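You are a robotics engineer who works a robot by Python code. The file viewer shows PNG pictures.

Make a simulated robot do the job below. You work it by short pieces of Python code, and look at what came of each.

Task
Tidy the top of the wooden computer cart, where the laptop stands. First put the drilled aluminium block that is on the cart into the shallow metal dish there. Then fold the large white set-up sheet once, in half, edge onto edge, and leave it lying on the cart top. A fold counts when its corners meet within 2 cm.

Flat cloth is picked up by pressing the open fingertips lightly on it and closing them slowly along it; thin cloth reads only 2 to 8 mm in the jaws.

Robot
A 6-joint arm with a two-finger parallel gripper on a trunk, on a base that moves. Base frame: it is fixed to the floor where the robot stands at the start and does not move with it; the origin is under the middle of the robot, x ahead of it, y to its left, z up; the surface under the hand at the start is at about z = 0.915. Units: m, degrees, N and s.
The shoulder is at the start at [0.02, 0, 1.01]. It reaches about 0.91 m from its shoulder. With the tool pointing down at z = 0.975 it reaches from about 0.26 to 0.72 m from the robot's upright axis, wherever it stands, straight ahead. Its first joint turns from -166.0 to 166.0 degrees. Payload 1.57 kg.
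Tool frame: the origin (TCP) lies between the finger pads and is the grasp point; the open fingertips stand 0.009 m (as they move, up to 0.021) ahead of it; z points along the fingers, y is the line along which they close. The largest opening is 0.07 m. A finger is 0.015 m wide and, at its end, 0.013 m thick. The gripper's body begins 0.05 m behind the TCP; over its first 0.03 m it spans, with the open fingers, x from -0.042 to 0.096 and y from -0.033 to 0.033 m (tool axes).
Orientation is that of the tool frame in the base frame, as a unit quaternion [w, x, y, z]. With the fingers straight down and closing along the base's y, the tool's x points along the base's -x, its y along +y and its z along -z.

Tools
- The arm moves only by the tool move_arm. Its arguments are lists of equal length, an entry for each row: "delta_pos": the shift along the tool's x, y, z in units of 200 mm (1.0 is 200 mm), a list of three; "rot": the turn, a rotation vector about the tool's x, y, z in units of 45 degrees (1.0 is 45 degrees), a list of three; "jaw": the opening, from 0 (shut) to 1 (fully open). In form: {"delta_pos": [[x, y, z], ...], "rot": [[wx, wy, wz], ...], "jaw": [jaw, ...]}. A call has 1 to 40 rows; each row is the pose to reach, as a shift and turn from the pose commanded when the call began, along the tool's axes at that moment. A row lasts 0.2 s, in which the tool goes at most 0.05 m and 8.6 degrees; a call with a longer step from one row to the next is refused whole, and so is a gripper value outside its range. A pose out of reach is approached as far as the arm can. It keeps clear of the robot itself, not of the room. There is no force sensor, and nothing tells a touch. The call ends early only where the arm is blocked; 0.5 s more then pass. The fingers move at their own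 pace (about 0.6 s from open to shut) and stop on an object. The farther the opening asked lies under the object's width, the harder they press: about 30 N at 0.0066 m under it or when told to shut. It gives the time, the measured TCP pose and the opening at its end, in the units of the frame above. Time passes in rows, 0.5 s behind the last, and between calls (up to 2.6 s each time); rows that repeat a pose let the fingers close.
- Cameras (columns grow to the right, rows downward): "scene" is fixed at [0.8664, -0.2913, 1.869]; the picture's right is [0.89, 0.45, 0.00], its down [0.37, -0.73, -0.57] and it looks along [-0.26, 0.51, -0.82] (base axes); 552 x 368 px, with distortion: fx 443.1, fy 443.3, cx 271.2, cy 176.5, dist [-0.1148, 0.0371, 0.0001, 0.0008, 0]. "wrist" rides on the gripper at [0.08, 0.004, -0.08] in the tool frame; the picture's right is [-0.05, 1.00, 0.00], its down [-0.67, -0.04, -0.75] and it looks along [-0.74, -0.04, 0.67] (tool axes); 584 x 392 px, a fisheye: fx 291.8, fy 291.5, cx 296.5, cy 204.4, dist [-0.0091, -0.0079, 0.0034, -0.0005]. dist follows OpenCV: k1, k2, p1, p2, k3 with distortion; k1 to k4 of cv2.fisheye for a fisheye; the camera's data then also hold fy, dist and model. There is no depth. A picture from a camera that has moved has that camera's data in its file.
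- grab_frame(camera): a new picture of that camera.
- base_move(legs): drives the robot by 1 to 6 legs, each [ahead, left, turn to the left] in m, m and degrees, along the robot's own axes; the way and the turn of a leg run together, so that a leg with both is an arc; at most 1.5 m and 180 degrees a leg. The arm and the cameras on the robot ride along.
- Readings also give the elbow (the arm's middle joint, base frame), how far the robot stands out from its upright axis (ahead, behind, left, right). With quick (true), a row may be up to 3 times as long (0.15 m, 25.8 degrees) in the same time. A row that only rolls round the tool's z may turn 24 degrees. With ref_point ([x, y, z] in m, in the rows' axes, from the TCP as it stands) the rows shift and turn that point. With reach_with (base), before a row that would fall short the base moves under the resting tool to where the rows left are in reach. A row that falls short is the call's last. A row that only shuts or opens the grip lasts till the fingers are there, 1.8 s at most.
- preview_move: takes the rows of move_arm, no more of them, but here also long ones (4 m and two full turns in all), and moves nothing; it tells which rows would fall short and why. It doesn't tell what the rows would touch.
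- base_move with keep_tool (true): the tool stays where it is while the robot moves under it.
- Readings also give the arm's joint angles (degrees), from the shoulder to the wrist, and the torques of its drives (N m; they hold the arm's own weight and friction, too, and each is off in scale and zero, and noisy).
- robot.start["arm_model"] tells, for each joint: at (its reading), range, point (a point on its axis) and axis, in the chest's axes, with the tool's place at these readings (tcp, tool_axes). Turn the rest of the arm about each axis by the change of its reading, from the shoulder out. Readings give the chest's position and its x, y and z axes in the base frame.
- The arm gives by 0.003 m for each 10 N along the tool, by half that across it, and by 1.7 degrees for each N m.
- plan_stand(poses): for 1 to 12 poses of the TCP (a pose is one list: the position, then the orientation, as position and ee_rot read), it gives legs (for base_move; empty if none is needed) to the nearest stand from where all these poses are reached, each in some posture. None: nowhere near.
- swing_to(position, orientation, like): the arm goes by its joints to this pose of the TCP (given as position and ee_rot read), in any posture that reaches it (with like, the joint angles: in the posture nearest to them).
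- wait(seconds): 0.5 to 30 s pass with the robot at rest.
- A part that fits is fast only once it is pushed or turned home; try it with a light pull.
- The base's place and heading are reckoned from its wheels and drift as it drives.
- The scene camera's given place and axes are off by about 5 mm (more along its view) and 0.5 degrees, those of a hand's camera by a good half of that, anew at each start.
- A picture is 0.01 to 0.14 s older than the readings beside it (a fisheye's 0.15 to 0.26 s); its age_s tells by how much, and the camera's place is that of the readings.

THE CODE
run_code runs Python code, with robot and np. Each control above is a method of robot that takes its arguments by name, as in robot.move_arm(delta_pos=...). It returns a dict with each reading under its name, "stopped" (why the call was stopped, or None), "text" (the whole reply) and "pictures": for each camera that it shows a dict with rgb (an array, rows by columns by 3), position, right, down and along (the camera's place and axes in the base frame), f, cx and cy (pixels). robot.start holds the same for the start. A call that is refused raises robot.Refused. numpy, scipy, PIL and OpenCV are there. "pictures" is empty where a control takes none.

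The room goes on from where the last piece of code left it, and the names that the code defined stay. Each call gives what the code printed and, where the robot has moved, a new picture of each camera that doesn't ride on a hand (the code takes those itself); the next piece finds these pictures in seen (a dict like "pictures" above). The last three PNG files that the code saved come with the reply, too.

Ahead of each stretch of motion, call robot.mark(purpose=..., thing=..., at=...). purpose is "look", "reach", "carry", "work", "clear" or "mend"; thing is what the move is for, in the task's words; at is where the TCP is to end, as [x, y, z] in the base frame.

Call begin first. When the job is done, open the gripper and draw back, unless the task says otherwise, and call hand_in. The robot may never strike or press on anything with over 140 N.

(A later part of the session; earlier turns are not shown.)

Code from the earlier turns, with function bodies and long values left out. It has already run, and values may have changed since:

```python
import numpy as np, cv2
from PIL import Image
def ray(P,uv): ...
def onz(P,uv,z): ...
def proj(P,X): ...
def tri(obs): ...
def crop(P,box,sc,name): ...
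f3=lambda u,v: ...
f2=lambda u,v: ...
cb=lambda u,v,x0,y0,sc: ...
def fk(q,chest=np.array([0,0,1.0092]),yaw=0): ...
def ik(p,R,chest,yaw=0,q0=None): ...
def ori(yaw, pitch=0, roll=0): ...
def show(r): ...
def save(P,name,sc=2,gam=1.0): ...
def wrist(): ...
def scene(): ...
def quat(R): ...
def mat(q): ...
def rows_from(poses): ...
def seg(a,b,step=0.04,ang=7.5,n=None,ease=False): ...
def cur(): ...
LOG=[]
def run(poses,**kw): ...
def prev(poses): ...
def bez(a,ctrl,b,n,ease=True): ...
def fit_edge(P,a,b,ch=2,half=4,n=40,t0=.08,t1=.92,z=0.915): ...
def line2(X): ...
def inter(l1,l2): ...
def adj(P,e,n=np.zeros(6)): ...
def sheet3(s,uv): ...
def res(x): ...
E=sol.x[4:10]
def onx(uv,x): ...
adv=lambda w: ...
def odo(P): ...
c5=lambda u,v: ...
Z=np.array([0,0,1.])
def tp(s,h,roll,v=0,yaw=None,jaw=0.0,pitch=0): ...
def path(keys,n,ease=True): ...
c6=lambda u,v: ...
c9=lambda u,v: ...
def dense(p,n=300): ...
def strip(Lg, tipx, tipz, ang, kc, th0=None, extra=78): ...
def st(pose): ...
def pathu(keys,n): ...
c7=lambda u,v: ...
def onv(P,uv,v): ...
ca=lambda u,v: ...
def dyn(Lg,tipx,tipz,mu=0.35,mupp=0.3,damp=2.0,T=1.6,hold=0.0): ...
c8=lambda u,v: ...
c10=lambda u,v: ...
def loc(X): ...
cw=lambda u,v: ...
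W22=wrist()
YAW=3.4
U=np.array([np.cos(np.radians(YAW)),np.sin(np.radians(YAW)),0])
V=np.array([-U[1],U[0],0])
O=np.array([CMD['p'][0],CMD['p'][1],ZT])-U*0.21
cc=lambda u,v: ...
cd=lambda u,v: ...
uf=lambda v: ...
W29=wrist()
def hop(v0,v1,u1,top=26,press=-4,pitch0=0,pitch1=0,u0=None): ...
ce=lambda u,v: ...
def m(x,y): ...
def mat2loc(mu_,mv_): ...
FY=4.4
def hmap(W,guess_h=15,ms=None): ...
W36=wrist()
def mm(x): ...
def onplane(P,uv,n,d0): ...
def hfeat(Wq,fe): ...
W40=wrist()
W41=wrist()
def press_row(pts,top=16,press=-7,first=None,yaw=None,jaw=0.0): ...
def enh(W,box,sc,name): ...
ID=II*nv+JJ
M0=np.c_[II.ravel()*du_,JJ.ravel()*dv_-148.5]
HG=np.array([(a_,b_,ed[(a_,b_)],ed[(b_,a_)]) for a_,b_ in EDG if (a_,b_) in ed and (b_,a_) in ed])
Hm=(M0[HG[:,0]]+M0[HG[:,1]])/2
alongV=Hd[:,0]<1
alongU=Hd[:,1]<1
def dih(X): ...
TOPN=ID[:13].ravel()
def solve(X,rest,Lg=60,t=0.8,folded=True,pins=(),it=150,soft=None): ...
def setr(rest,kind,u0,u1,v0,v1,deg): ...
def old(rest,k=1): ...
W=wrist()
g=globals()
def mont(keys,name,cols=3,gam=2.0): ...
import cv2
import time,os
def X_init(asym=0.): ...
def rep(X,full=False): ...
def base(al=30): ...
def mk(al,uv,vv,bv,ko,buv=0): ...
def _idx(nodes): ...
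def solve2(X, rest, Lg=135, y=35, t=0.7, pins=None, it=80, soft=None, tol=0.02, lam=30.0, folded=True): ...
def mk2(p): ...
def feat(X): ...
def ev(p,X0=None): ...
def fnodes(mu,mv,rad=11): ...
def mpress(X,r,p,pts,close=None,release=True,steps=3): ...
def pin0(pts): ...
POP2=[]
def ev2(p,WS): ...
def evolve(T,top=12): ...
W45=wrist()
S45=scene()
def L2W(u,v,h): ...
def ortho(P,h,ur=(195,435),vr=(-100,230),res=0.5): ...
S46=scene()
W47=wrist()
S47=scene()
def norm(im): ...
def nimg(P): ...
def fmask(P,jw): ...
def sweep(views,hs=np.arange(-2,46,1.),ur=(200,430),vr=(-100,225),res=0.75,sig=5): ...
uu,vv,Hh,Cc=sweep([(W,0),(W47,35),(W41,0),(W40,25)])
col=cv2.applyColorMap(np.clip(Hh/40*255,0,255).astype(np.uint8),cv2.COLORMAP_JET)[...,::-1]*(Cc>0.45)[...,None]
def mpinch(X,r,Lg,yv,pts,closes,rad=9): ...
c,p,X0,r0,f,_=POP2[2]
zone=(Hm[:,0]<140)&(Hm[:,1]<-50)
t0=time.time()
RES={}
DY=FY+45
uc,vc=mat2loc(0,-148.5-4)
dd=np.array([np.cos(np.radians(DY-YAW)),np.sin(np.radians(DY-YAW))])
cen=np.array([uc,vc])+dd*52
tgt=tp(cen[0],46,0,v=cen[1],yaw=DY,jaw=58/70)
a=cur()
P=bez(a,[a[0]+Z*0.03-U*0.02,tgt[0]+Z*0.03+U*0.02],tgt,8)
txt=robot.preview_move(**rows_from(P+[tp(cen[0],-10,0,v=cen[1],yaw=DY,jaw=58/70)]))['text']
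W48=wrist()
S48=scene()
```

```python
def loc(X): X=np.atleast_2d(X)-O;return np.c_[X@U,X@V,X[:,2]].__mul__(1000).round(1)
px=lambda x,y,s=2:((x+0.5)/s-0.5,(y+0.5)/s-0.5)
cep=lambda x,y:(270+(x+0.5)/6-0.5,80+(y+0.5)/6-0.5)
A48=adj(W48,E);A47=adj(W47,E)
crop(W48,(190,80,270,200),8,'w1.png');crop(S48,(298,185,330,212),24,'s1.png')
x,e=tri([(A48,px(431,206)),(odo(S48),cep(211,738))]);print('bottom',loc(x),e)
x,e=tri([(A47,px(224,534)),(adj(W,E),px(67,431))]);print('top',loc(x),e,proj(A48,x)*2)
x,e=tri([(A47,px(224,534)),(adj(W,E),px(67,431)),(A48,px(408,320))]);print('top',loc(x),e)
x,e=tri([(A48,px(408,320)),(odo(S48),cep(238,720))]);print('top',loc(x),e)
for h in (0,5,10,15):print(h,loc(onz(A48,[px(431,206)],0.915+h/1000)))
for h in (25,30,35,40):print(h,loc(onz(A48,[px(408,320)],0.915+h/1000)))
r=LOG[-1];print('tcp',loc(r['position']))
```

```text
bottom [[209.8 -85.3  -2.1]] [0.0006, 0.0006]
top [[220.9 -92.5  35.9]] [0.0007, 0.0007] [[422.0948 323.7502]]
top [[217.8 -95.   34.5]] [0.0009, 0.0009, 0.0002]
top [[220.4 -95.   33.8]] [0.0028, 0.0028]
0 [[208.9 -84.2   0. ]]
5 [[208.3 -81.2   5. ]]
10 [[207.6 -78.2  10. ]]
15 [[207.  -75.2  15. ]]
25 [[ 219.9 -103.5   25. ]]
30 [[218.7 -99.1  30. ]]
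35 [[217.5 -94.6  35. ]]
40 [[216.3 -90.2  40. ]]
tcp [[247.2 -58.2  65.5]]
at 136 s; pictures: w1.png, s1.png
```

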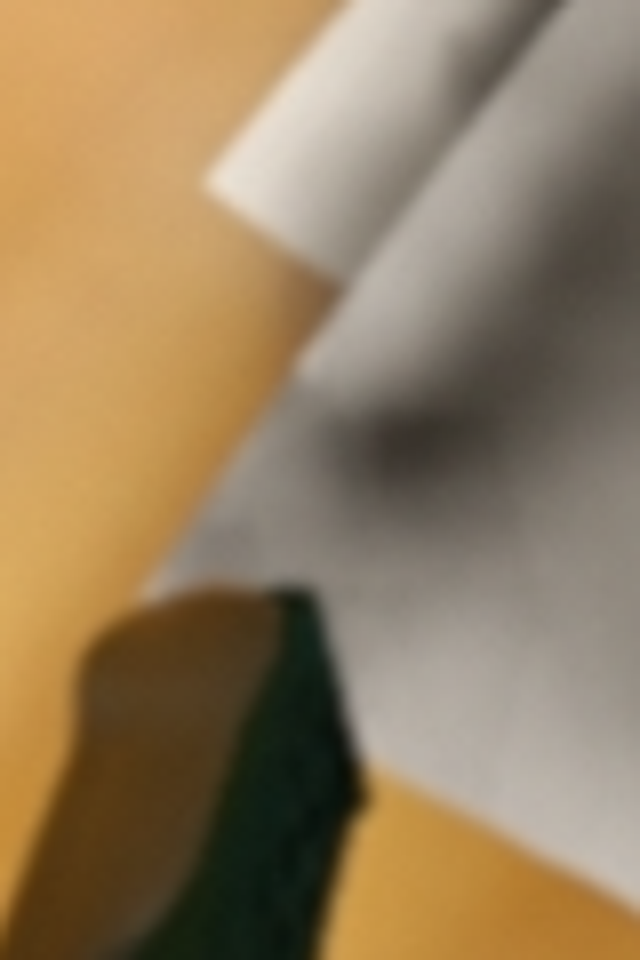

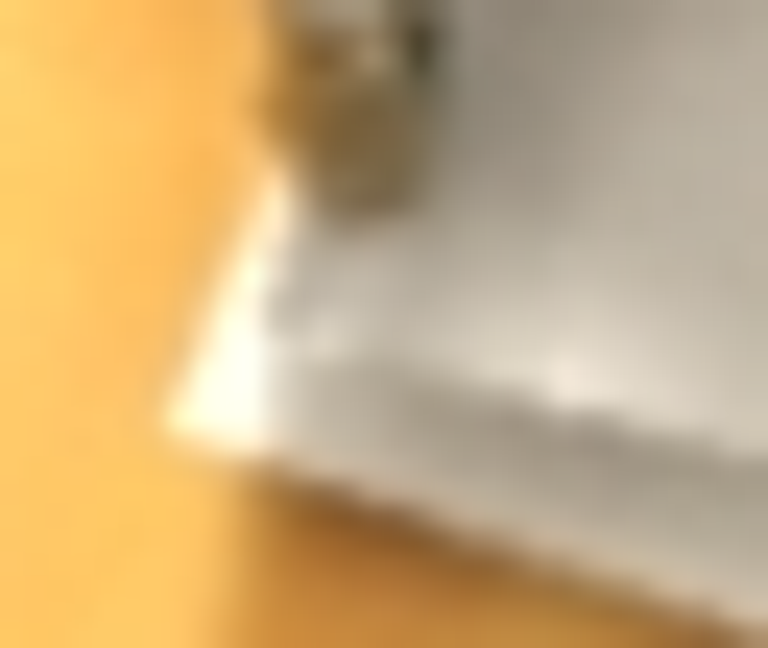

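```python
save(W48,'w.png',3,0.7)
gi=cv2.cvtColor(W48['rgb'],cv2.COLOR_RGB2HSV)[...,1].astype(float)
pts=[]
for y in range(2,103,10):
    row=gi[y,200:330];j=np.argmax(row<70);pts.append((200+j-0.5,y))
for h in (0,8):print(h,loc(onz(A48,pts,0.915+h/1000)).tolist())
im,q=ortho(odo(S48),1,ur=(180,450),vr=(-120,250),res=0.4)
for (u0,v0) in [mat2loc(0,-148.5),mat2loc(0,148.5),mat2loc(210,148.5),mat2loc(210,-148.5)]:cv2.circle(im,(int((u0-180)/0.4),int((250-v0)/0.4)),4,(255,0,0),1)
Image.fromarray(im).save('o.png')
```

```text
0 [[208.7, -9.2, 0.0], [208.8, -16.2, 0.0], [208.8, -23.3, 0.0], [208.7, -30.5, 0.0], [208.5, -37.8, 0.0], [208.6, -45.0, 0.0], [208.6, -52.4, 0.0], [208.4, -60.0, 0.0], [208.6, -67.6, 0.0], [208.3, -75.8, 0.0], [208.7, -83.7, 0.0]]
8 [[207.7, -8.5, 8.0], [207.8, -15.1, 8.0], [207.8, -21.9, 8.0], [207.8, -28.7, 8.0], [207.6, -35.6, 8.0], [207.6, -42.4, 8.0], [207.6, -49.4, 8.0], [207.5, -56.6, 8.0], [207.6, -63.7, 8.0], [207.3, -71.5, 8.0], [207.7, -78.9, 8.0]]
at 136 s; pictures: w.png, o.png
```

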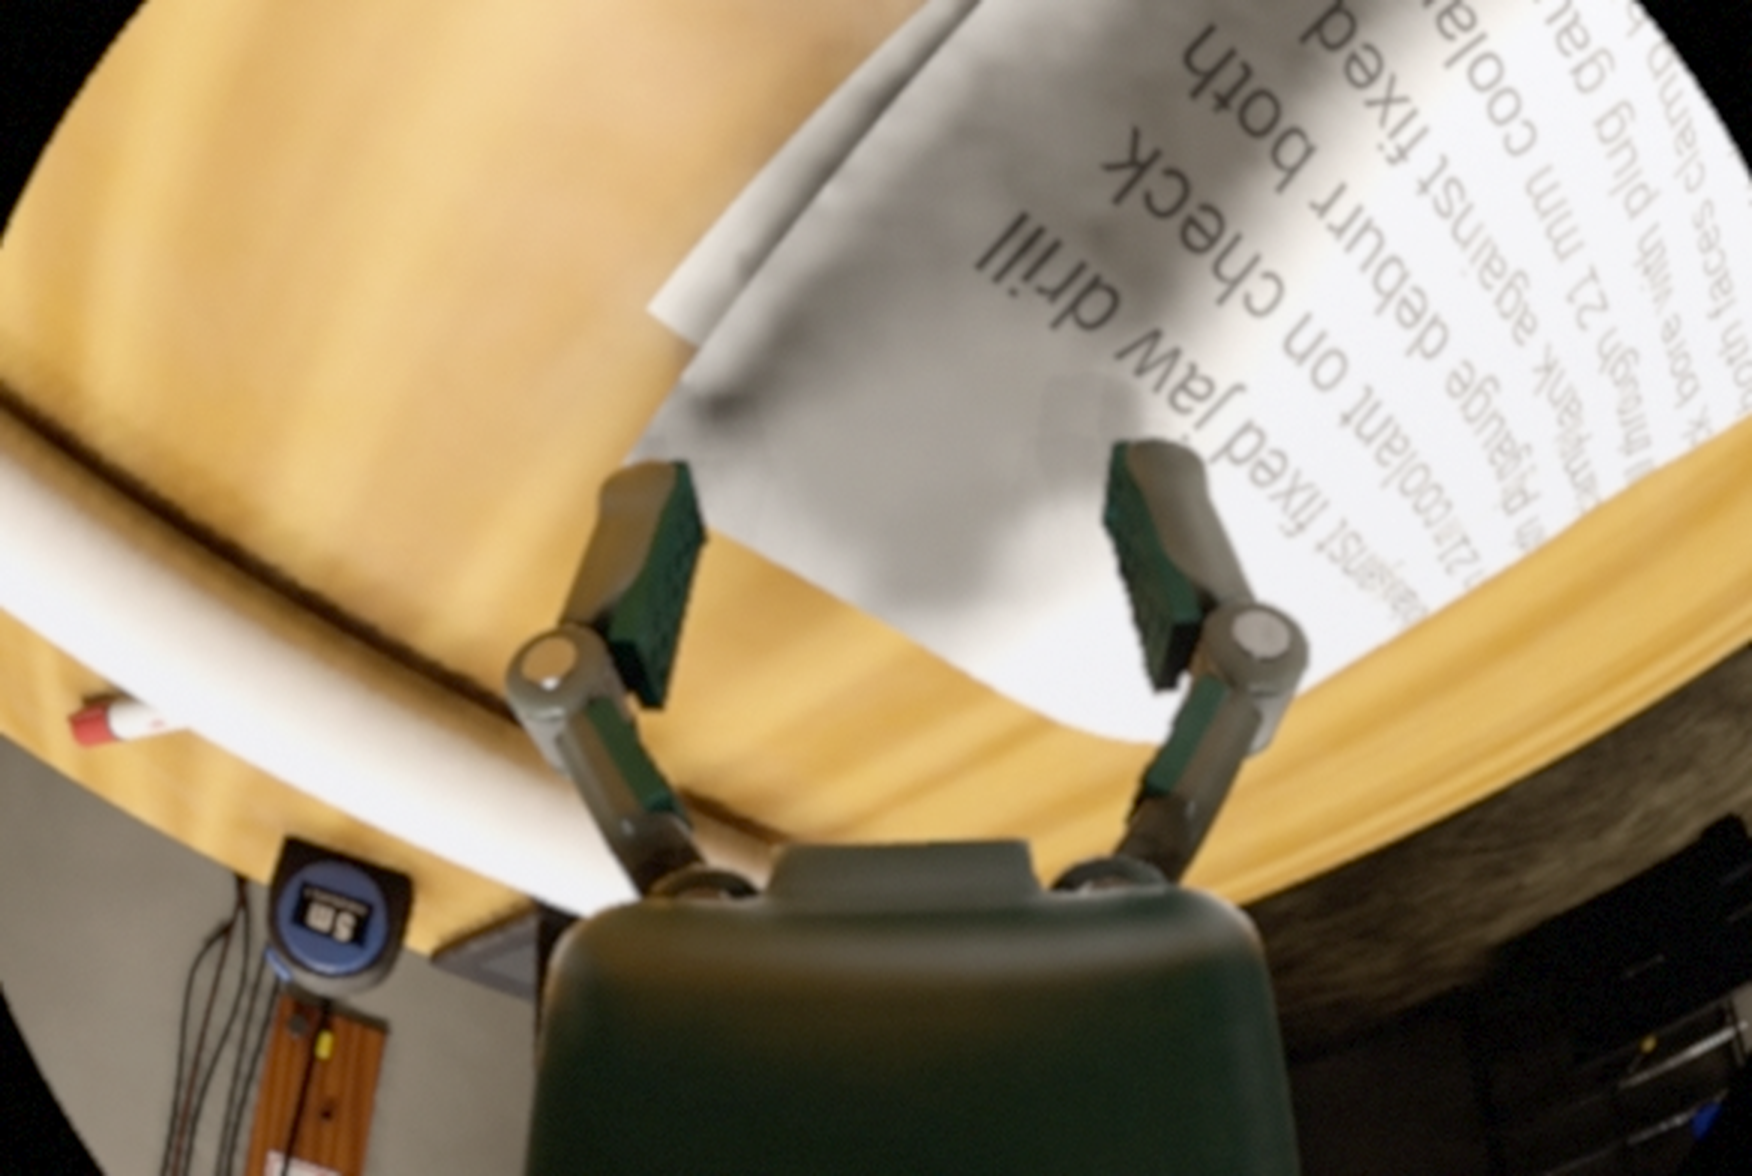

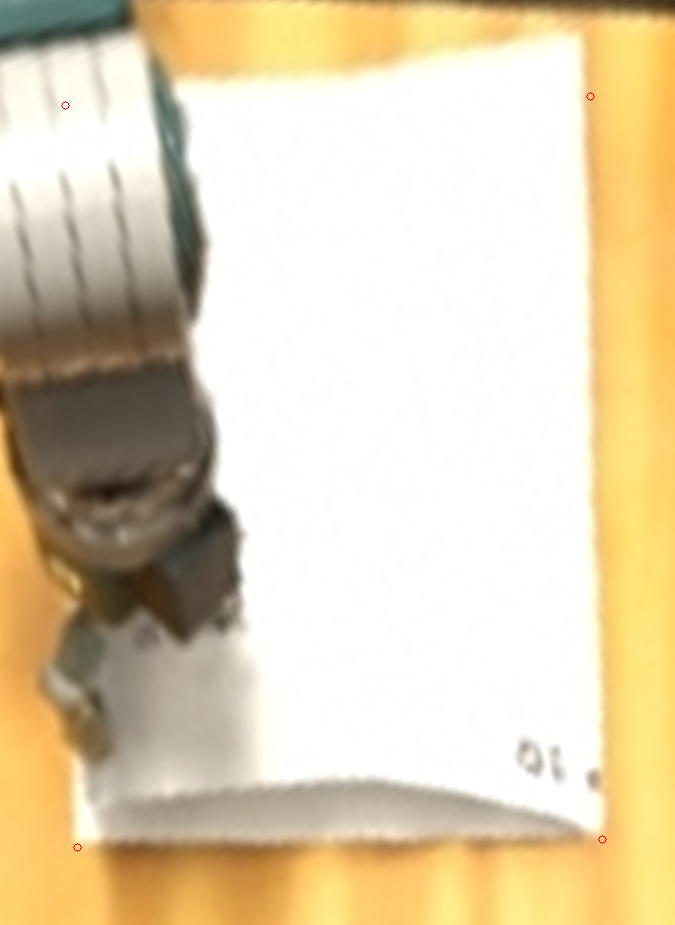

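```python
crop(W40,(190,85,520,145),5,'w1.png')
im,q=ortho(adj(W40,E),10,ur=(180,450),vr=(120,250),res=0.2);Image.fromarray(im).save('o.png')
crop(W36,(0,0,584,300),3,'w2.png')
```

```text
at 136 s; pictures: w1.png, o.png, w2.png
```

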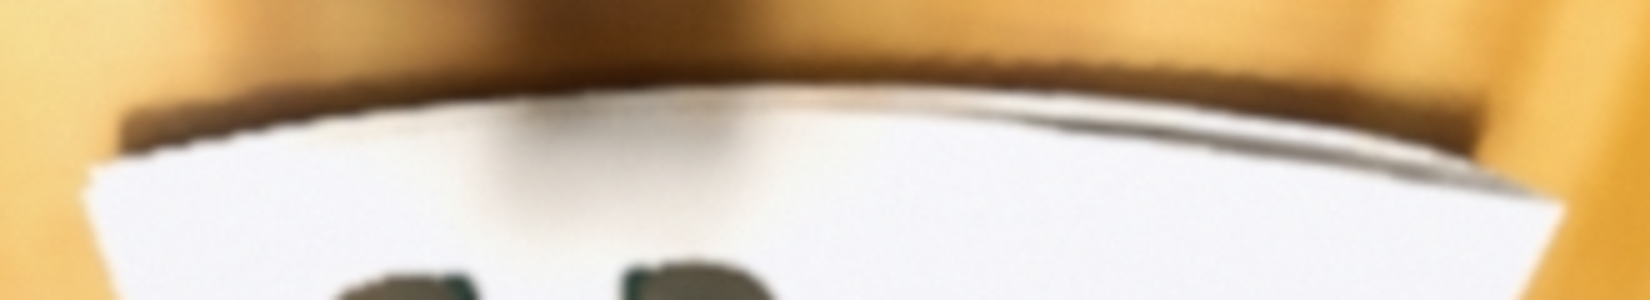

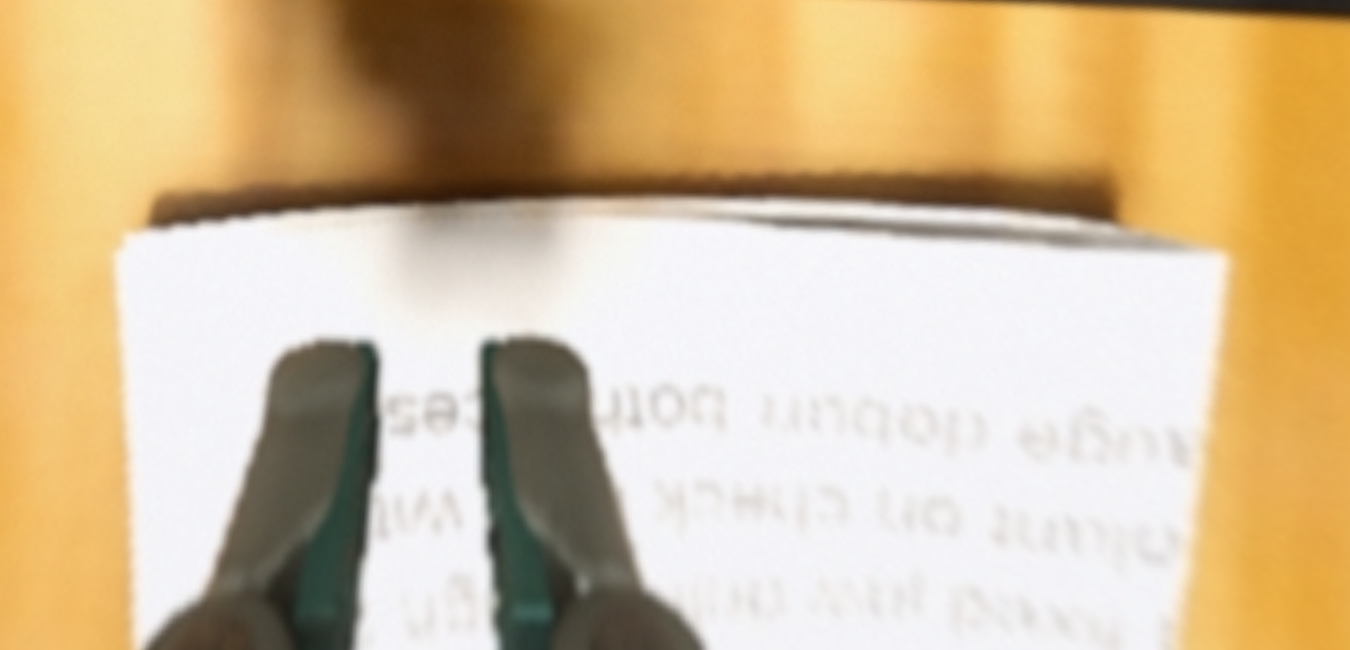

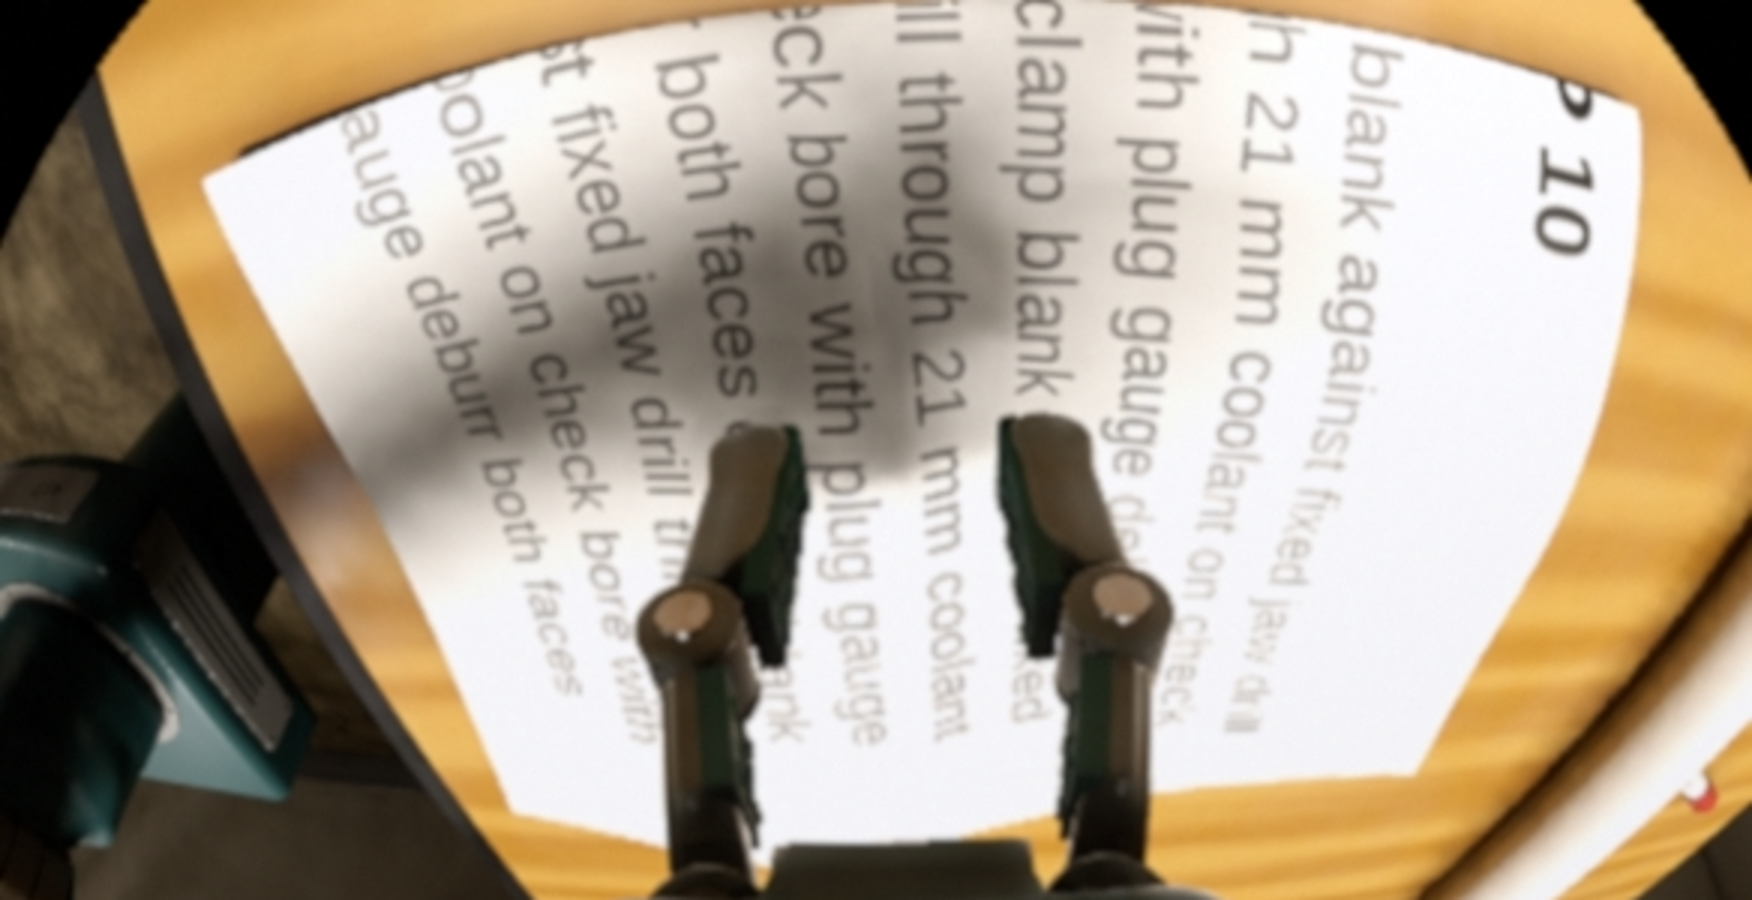

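```python
ims=[ortho(odo(s),1,ur=(180,450),vr=(-120,-40),res=0.2)[0] for s in (S45,S46,S47,S48)]
Image.fromarray(np.vstack(ims)).save('o.png')
uu,vv,Hh,Cc=sweep([(W45,35),(W47,35),(W48,70),(W,0)],hs=np.arange(-2,52,1.),vr=(-110,70))
print('   mu',list(range(0,211,15)))
for mv in range(-15,-151,-15):
    row=[]
    for mu in range(0,211,15):
        u0,v0=mat2loc(min(mu,203),mv);i=int((70-v0)/0.75);j=int((u0-200)/0.75);c_=Cc[i-4:i+5,j-4:j+5];h_=Hh[i-4:i+5,j-4:j+5]
        row.append('%3d'%np.median(h_[c_>0.5]) if (c_>0.5).sum()>20 else '  .')
    print('%5d'%mv,' '.join(row))
```

```text
mu [0, 15, 30, 45, 60, 75, 90, 105, 120, 135, 150, 165, 180, 195, 210]
  -15   7  32  25   .   .  37   .  36  37  34  34   .   .   .   .
  -30   9  39  39   .  42  42  45  42  42  39  13   .   2   .  -1
  -45  11  29   .   .  15  44  49  47  46   .   .   .   3   .  -1
  -60  22  42  21   .   .  51  51   .   .   .   .   .   .   1   .
  -75  25  48  26  26   .  27  27   .   .   .  27  20   3   .   .
  -90  28   .  26  27  29  29  29  29   .   .   .   .   .   0   0
 -105   .   .   .   .   .   .   .   .   .   .   .   .   .   .   0
 -120   .   .   .   .   .  45   .   .   .   .   .   .   .   .   .
 -135  39  31  36  37  38  38  39  40  41   .   .   .   .   .   .
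 -150  50  41  40  43  39  43  47  44  51   .   .   .  51   .   .
at 136 s; pictures: o.png
```

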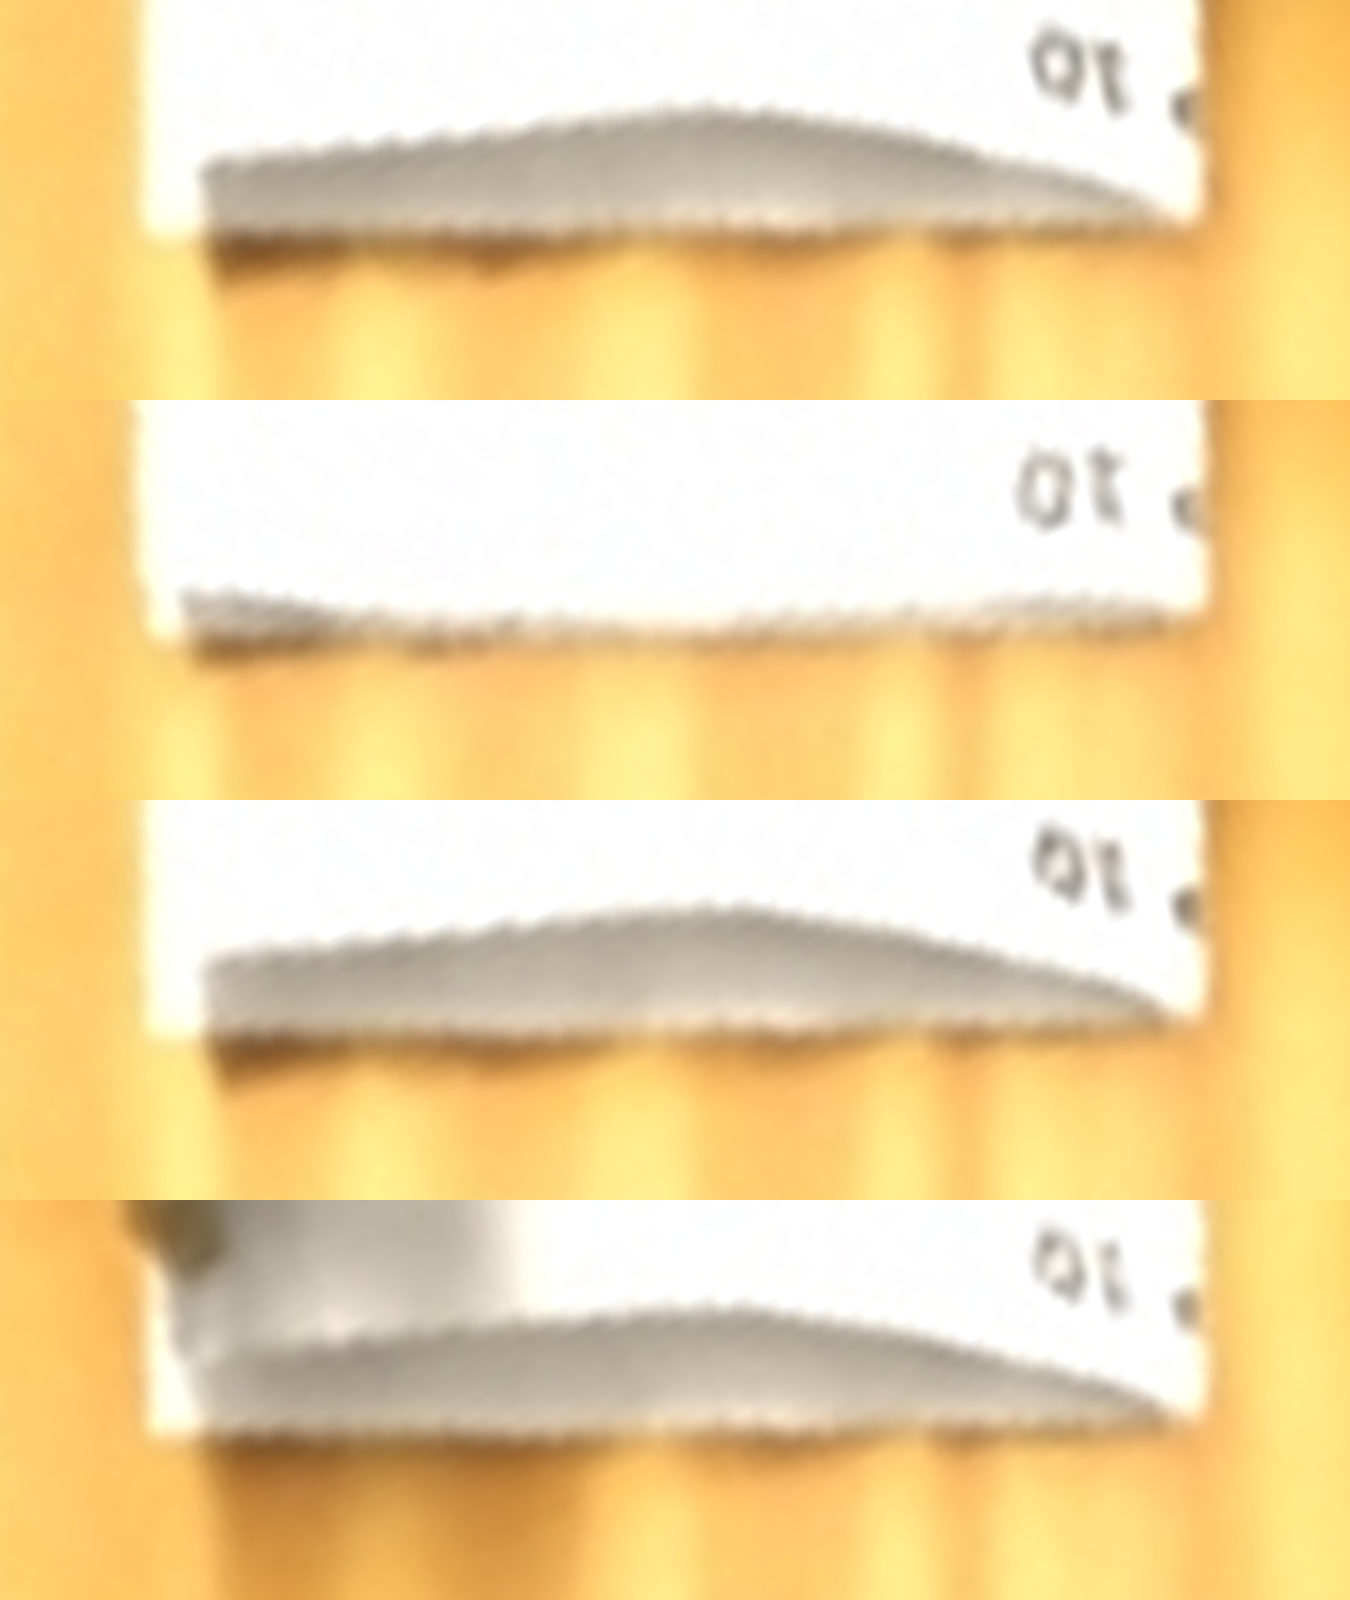

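```python
from scipy.interpolate import RegularGridInterpolator as RGI
us,vs=M0[ID[:,0],0],M0[ID[0,:],1]
def samp(X,pts): return RGI((us,vs),X[ID])(np.array(pts,float)[:,:2])
OF=np.array([(0,-148,35,1.5),(60,-148,37,2),(115,-148,39,2),(180,-148,14,3),(210,-148,2,2),(60,-90,26,2),(90,-90,27,2),(60,-75,23,2),(45,-60,16,3),(45,-45,10,3),(105,-60,23,3),(150,-75,22,3),(60,-15,4,2),(60,0,2,2),(60,30,2,2),(105,0,4,2),(105,30,4,2),(135,45,2,2),(120,75,2,2),(165,30,3,2),(180,60,7,2),(195,45,8,2),(210,60,10,2),(210,30,7,2),(210,0,4,2),(210,-45,3,2),(210,-100,2,2),(0,-15,4,3),(0,-45,9,3),(0,-90,26,3),(0,148,16,3),(90,148,10,3),(210,148,28,3),(420,-148,0,2),(320,-148,0,2),(420,148,14,3),(330,148,8,3)],float)
OP=np.array([(0,-148,19,3),(100,-148,2,2),(50,-148,5,3),(170,-148,6,3),(210,-148,6,3),(420,-148,0,2)],float)
PN=['Lg','al','alg','U60','U105','U142','U172','U202','V-75','V-40','V0','V40','V75','bV0','bV50','bU217','bU262','old','oldU','V165']
def mk3(p):
    r=np.zeros(len(HG));s=alongV&(abs(Hm[:,0]-210)<1);r[s]=-np.radians(180-p[1]-p[2]*(-Hm[s,1]/148))
    s=alongU&(abs(Hm[:,1]-14.85)<1)&(Hm[:,0]<210);r[s]=np.radians(np.interp(Hm[s,0],[15,60,105,142,172,202],[0,*p[3:8]]))
    s=alongV&(abs(Hm[:,0]-180)<1);r[s]=np.radians(np.interp(Hm[s,1],[-110,-75,-40,0,40,75,110],[0,*p[8:13],0]))
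    s=alongV&(abs(Hm[:,0]-165)<1);r[s]=np.radians(np.interp(Hm[s,1],[-60,-20,20,60],[0,p[19],p[19],0]))
    s=alongV&(abs(Hm[:,0]-240)<1);r[s]=np.radians(np.interp(abs(Hm[s,1]),[0,50,90],[p[13],p[14],0]))
    s=alongU&(abs(Hm[:,1]-14.85)<1)&(Hm[:,0]>210);r[s]=np.radians(np.interp(Hm[s,0],[217,262,310],[p[15],p[16],0]))
    old(r,p[17]/40);s=alongU&(abs(Hm[:,1])<1)&(Hm[:,0]>345);r[s]=np.radians(p[18]);return r
PR=np.array([100,40,0, 0,15,30,20,10, 0,20,30,20,0, 30,10,0,0,20,0,10.]);PS=np.array([35,20,10, 15,30,35,35,35, 20,35,35,35,20, 35,25,25,25,15,12,25.])
PINP=pin0([(157,-42),(200,-42)])
def res3(p,WS,it=40):
    r=mk3(p);Xa,_=solve2(WS[0],r,Lg=p[0],y=300,it=it,tol=0.01,lam=3.);Xb,_=solve2(WS[1],r,Lg=p[0],y=300,it=it,tol=0.01,pins=PINP,lam=3.)
    return np.r_[(samp(Xa,OF)[:,2]-OF[:,2])/OF[:,3],(samp(Xb,OP)[:,2]-OP[:,2])/OP[:,3],(p-PR)/PS],(Xa,Xb)
def fit3(p,WS,T):
    t0=time.time();r,WS=res3(p,WS,100);mu=1.
    while time.time()-t0<T:
        J=np.array([(res3(p+np.eye(len(p))[k]*PS[k]*0.08,WS,15)[0]-r)/0.08 for k in range(len(p))]).T
        for _ in range(5):
            q=p-PS*np.linalg.solve(J.T@J+mu*np.eye(len(p)),J.T@r);r2,W2=res3(q,WS,100)
            if r2@r2<r@r:p,r,WS=q,r2,W2;mu/=2;break
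            mu*=5
        else:break
    print('cost',round(r@r,1),'prior',round(r[-len(p):]@r[-len(p):],1),dict(zip(PN,p.round(0).tolist())),round(time.time()-t0));return p,WS,r
c,p_,X0,r0,f,_=POP2[2];mpress(X0,r0,p_,[(157,-42),(200,-42)],release=False)
p3=np.array([88,45,0, 0,10,65,65,10, 10,60,65,40,0, 55,25,0,0,30,10,0.])
p3,WS3,r3=fit3(p3,(X0,mpress.held),170);print(rep(WS3[0],True));print(rep(WS3[1],True));print(r3.round(1))
```

```text
cost 139.2 prior 23.5 {'Lg': 89.0, 'al': 23.0, 'alg': 2.0, 'U60': -16.0, 'U105': -2.0, 'U142': 137.0, 'U172': 81.0, 'U202': 14.0, 'V-75': -5.0, 'V-40': 92.0, 'V0': 75.0, 'V40': 24.0, 'V75': 13.0, 'bV0': 6.0, 'bV50': 1.0, 'bU217': 5.0, 'bU262': -8.0, 'old': 35.0, 'oldU': -2.0, 'V165': -12.0} 176
R top 36 bot 6 gap 30 | L top 6 bot 5 gap 4 | fold R 6 C 4 L 24 | Rmid 35 Lmid 14 Cmid 5 openC 8
top
[[36 29 23 17 11  8  7  5  5  5  6]
 [37 30 23 16 10  6  4  3  3  4  5]
 [38 31 24 17 10  4  2  2  3  5  6]
 [39 32 26 19 11  3  0  2  5  7  9]
 [35 30 25 19 12  5  4  6  9 11 14]
 [26 22 19 15 11  5  6  9 13 16 19]
 [15 11  8  4  2  0  5 10 14 18 22]
 [ 6  5  4  4  4  4  6 10 15 19 24]]
bot
[[ 6  6  6  7  9  6  7  5  4  4  5]
 [ 3  2  2  2  4  4  3  1  1  2  2]
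 [ 1  0  0  0  1  1  1  0  0  0  1]
 [ 0  0  0  1  1  1  0  0  0  0  1]
 [ 0  0  0  0  0  0  0  0  0  1  2]
 [ 0  0  0  0  0  0  0  0  1  3  6]
 [ 2  1  0  0  0  0  1  3  6  9 13]
 [ 6  5  4  4  4  4  6 10 15 19 24]]
R top 4 bot 3 gap 0 | L top 7 bot 5 gap 3 | fold R 3 C 2 L 21 | Rmid 1 Lmid 23 Cmid 4 openC 8
top
[[ 4  4  5  7  9  8  6  5  4  5  7]
 [ 2  2  4  6  8  7  4  3  3  5  8]
 [ 1  1  2  5  7  5  2  2  4  7 11]
 [ 0  0  1  3  6  3  0  3  7 12 16]
 [ 1  0  0  1  4  4  4  8 13 18 23]
 [ 3  2  1  0  2  3  6 11 17 23 28]
 [ 5  4  1 -1 -1  0  4  9 14 20 26]
 [ 3  2  1  0  1  2  3  8 12 16 21]]
bot
[[ 3  4  4  6  8  5  6  4  4  4  5]
 [ 1  1  1  1  3  3  3  1  1  2  3]
 [ 0  0  0  0  1  1  1  0  0  1  2]
 [ 0  0  0  1  1  1  0  0  0  1  3]
 [ 0  0  0  0  0  0  0  0  1  2  5]
 [ 0  0  0  0  0  0  0  0  2  5  8]
 [ 0  0  0 -1 -1  0  0  2  5  9 14]
 [ 3  2  1  0  1  2  3  8 12 16 21]]
[ 0.3  0.4 -1.6  0.4  2.2 -0.7 -0.5 -1.   0.3  1.1 -1.3 -1.6  1.4  1.1 -0.1  0.  -1.1  2.3  2.7  1.2  1.4  0.3  0.2 -0.6 -0.   0.8  1.3  1.9  1.7 -1.1 -3.4 -0.3 -1.4  2.9  0.1 -3.1 -2.3 -5.1 -0.8
 -1.4 -0.7 -1.1  1.7 -0.3 -0.8  0.2 -1.1 -0.6  3.1  1.7  0.1 -0.2  2.   1.3  0.1  0.6 -0.7 -0.4  0.2 -0.3  1.  -0.2 -0.9]
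at 136 s; pictures: none, as the robot has not moved
```

```python
sn=[k for k in list(g) if isinstance(g[k],dict) and 'rgb' in g[k] and g[k]['rgb'].shape[1]==552];print(sn)
for i,r in enumerate(LOG[20:]):
    R=mat(r['ee_rot']);print(i+20,np.round(st((np.array(r['position']),R,0))).tolist(),r['opening'],r.get('time',r.get('t')))
ks=[k for k in sn if k[1:].isdigit() and int(k[1:])>=27]
ims=[]
for k in ks:
    im=ortho(odo(g[k]),1,ur=(170,470),vr=(-130,270),res=1.0)[0].copy();cv2.putText(im,k,(5,20),0,0.7,(255,0,0),2);ims.append(im)
while len(ims)%6:ims.append(ims[0]*0)
Image.fromarray(np.vstack([np.hstack(ims[i:i+6]) for i in range(0,len(ims),6)])).save('m1.png')
```

```text
['S0', 'S1', 'S3', 'S5', 'S6', 'S7', 'S8', 'S10', 'Q', 'S11', 'S12', 'S13', 'S14', 'S15', 'S16', 'S17', 'S18', 'S19', 'S20', 'S22', 'S23', 'S24', 'S25', 'S26', 'S27', 'S28', 'S29', 'S30', 'S31', 'S32', 'S33', 'S34', 'S35', 'S36', 'S37', 'S38', 'S39', 'S40', 'S43', 'S44', 'S', 'S45', 'S46', 'S47', 'S48']
20 [212.0, 196.0, 26.0] 0.0015 None
21 [252.0, 170.0, 48.0] 0.0015 None
22 [329.0, 100.0, 58.0] 0.0015 None
23 [325.0, 29.0, 60.0] 0.0015 None
24 [387.0, 78.0, 59.0] 0.0226 None
25 [391.0, 0.0, 105.0] 0.0 None
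26 [393.0, 1.0, 197.0] 0.0 None
27 [402.0, 2.0, -66.0] 0.0 None
28 [391.0, 76.0, 49.0] 0.0 None
29 [370.0, 0.0, 91.0] 0.0 None
30 [369.0, 71.0, 103.0] 0.0 None
31 [374.0, 1.0, 66.0] 0.0288 None
32 [354.0, 54.0, 67.0] 0.028 None
33 [236.0, 0.0, 57.0] 0.0121 None
34 [253.0, 64.0, 59.0] 0.0121 None
35 [241.0, 0.0, -65.0] 0.0121 None
36 [263.0, 76.0, 216.0] 0.0121 None
37 [384.0, 40.0, 76.0] 0.0001 None
38 [419.0, 14.0, -67.0] 0.0001 None
39 [419.0, 25.0, -64.0] 0.0001 None
40 [385.0, 37.0, 7.0] 0.0299 None
41 [387.0, 1.0, 16.0] 0.0304 None
42 [387.0, 39.0, 15.0] 0.0302 None
43 [247.0, 45.0, -58.0] 0.0582 None
at 136 s; pictures: m1.png
```

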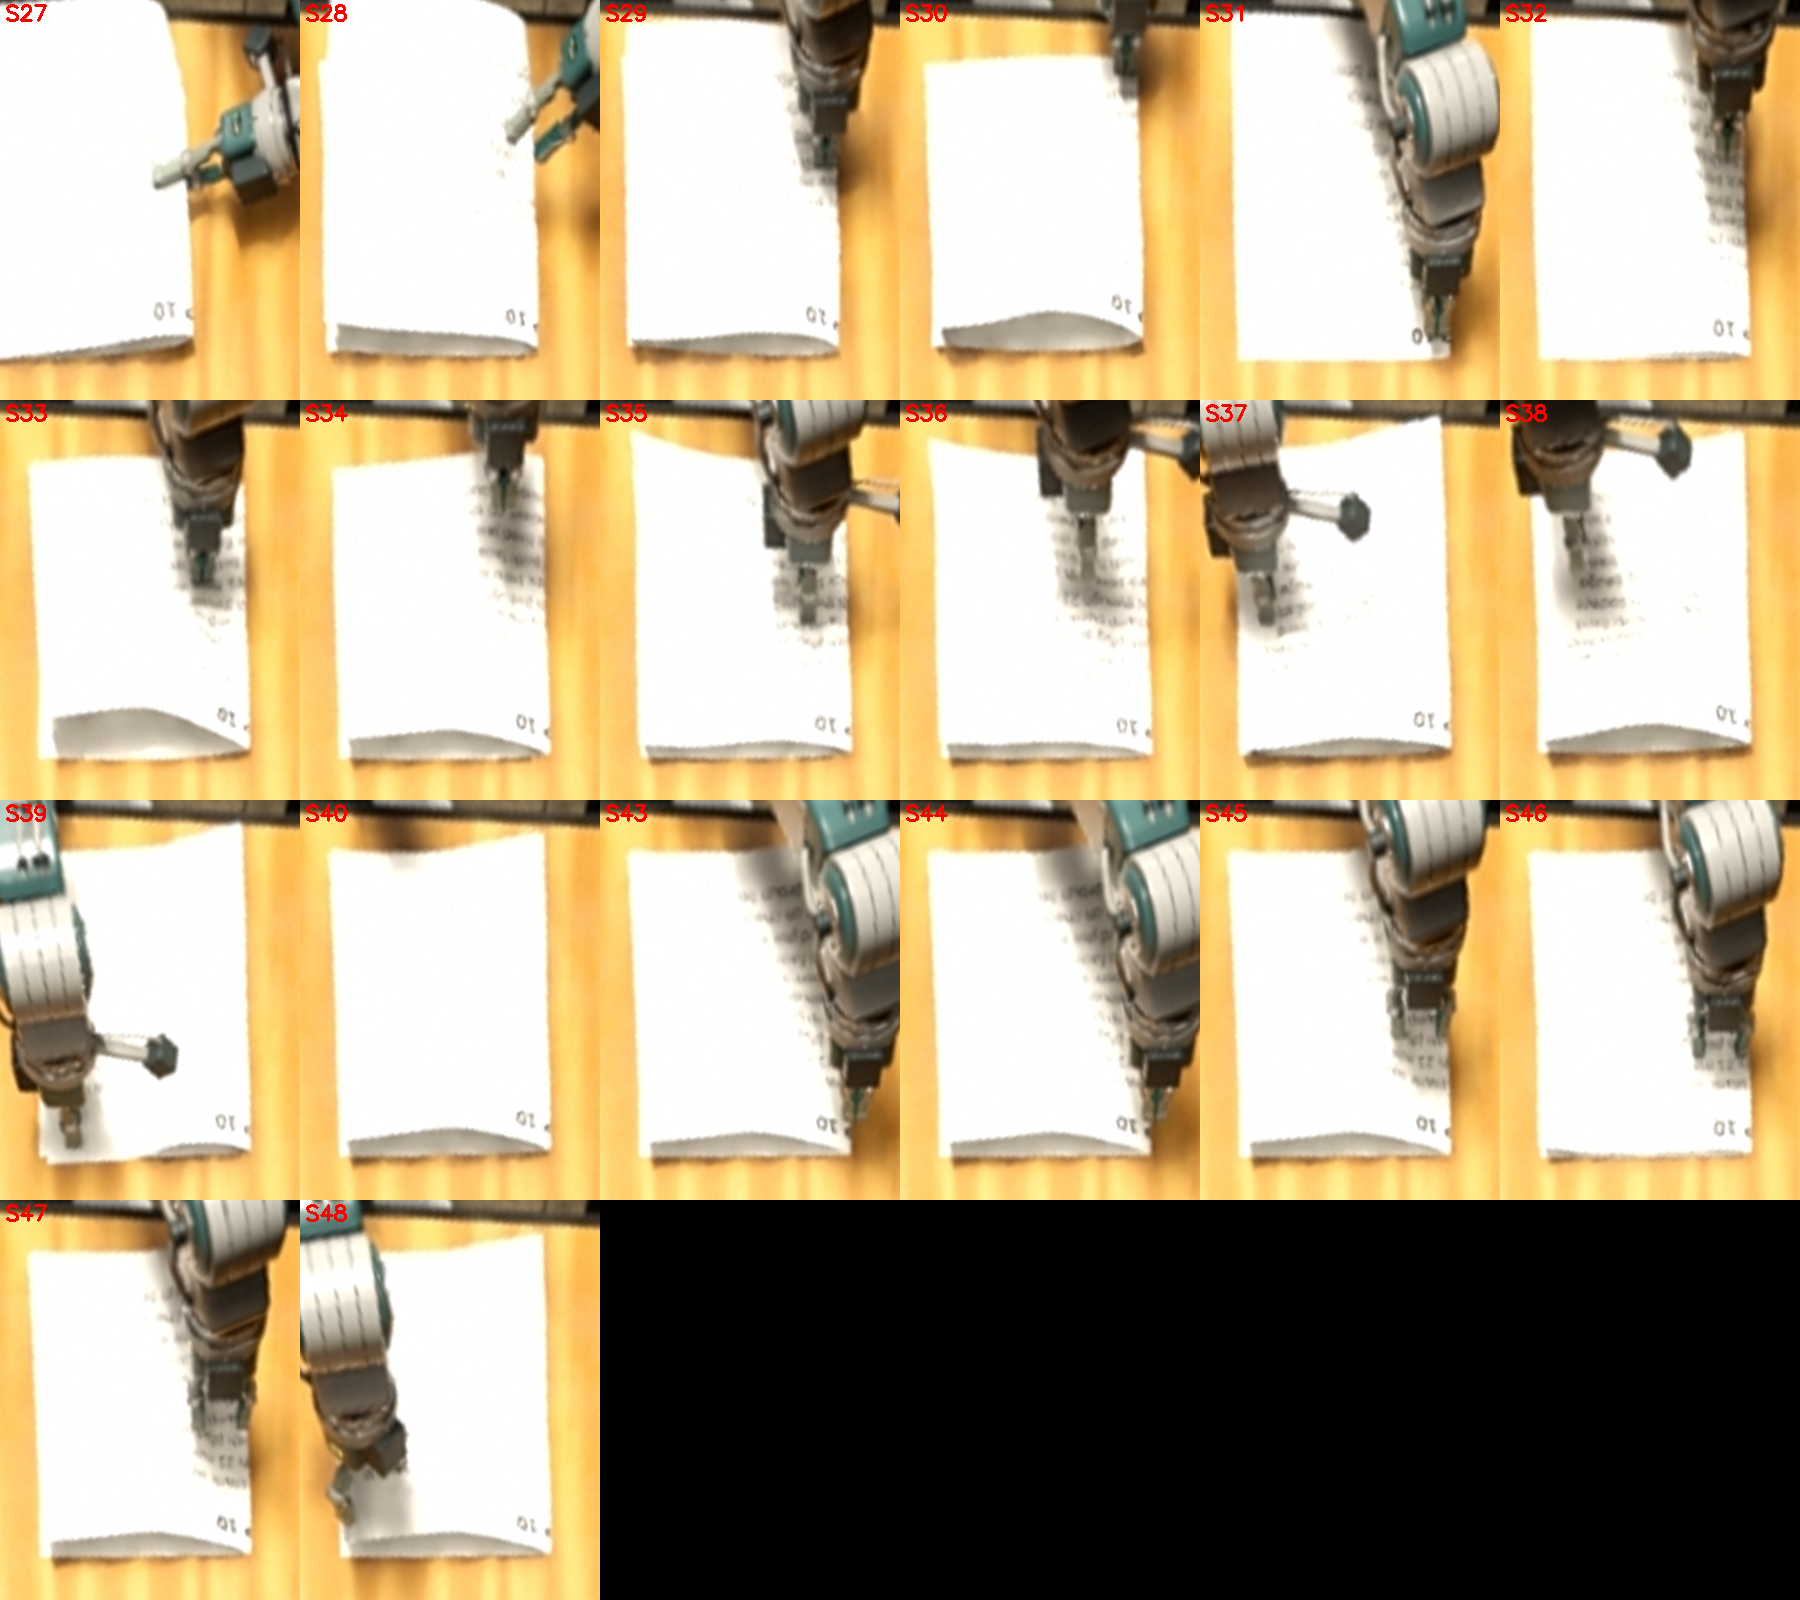

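```python
mont(['W16','W19'],'m1.png',cols=2,gam=0.6);Image.open('m1.png').resize((1752,588),Image.LANCZOS).save('m1.png')
crop(W22,(0,0,584,330),3,'w1.png')
im=((W29['rgb']/255.)**0.8*255).astype(np.uint8);Image.fromarray(im[:330,:400]).resize((1600,1320),Image.BICUBIC).save('w2.png')
```

```text
at 136 s; pictures: m1.png, w1.png, w2.png
```

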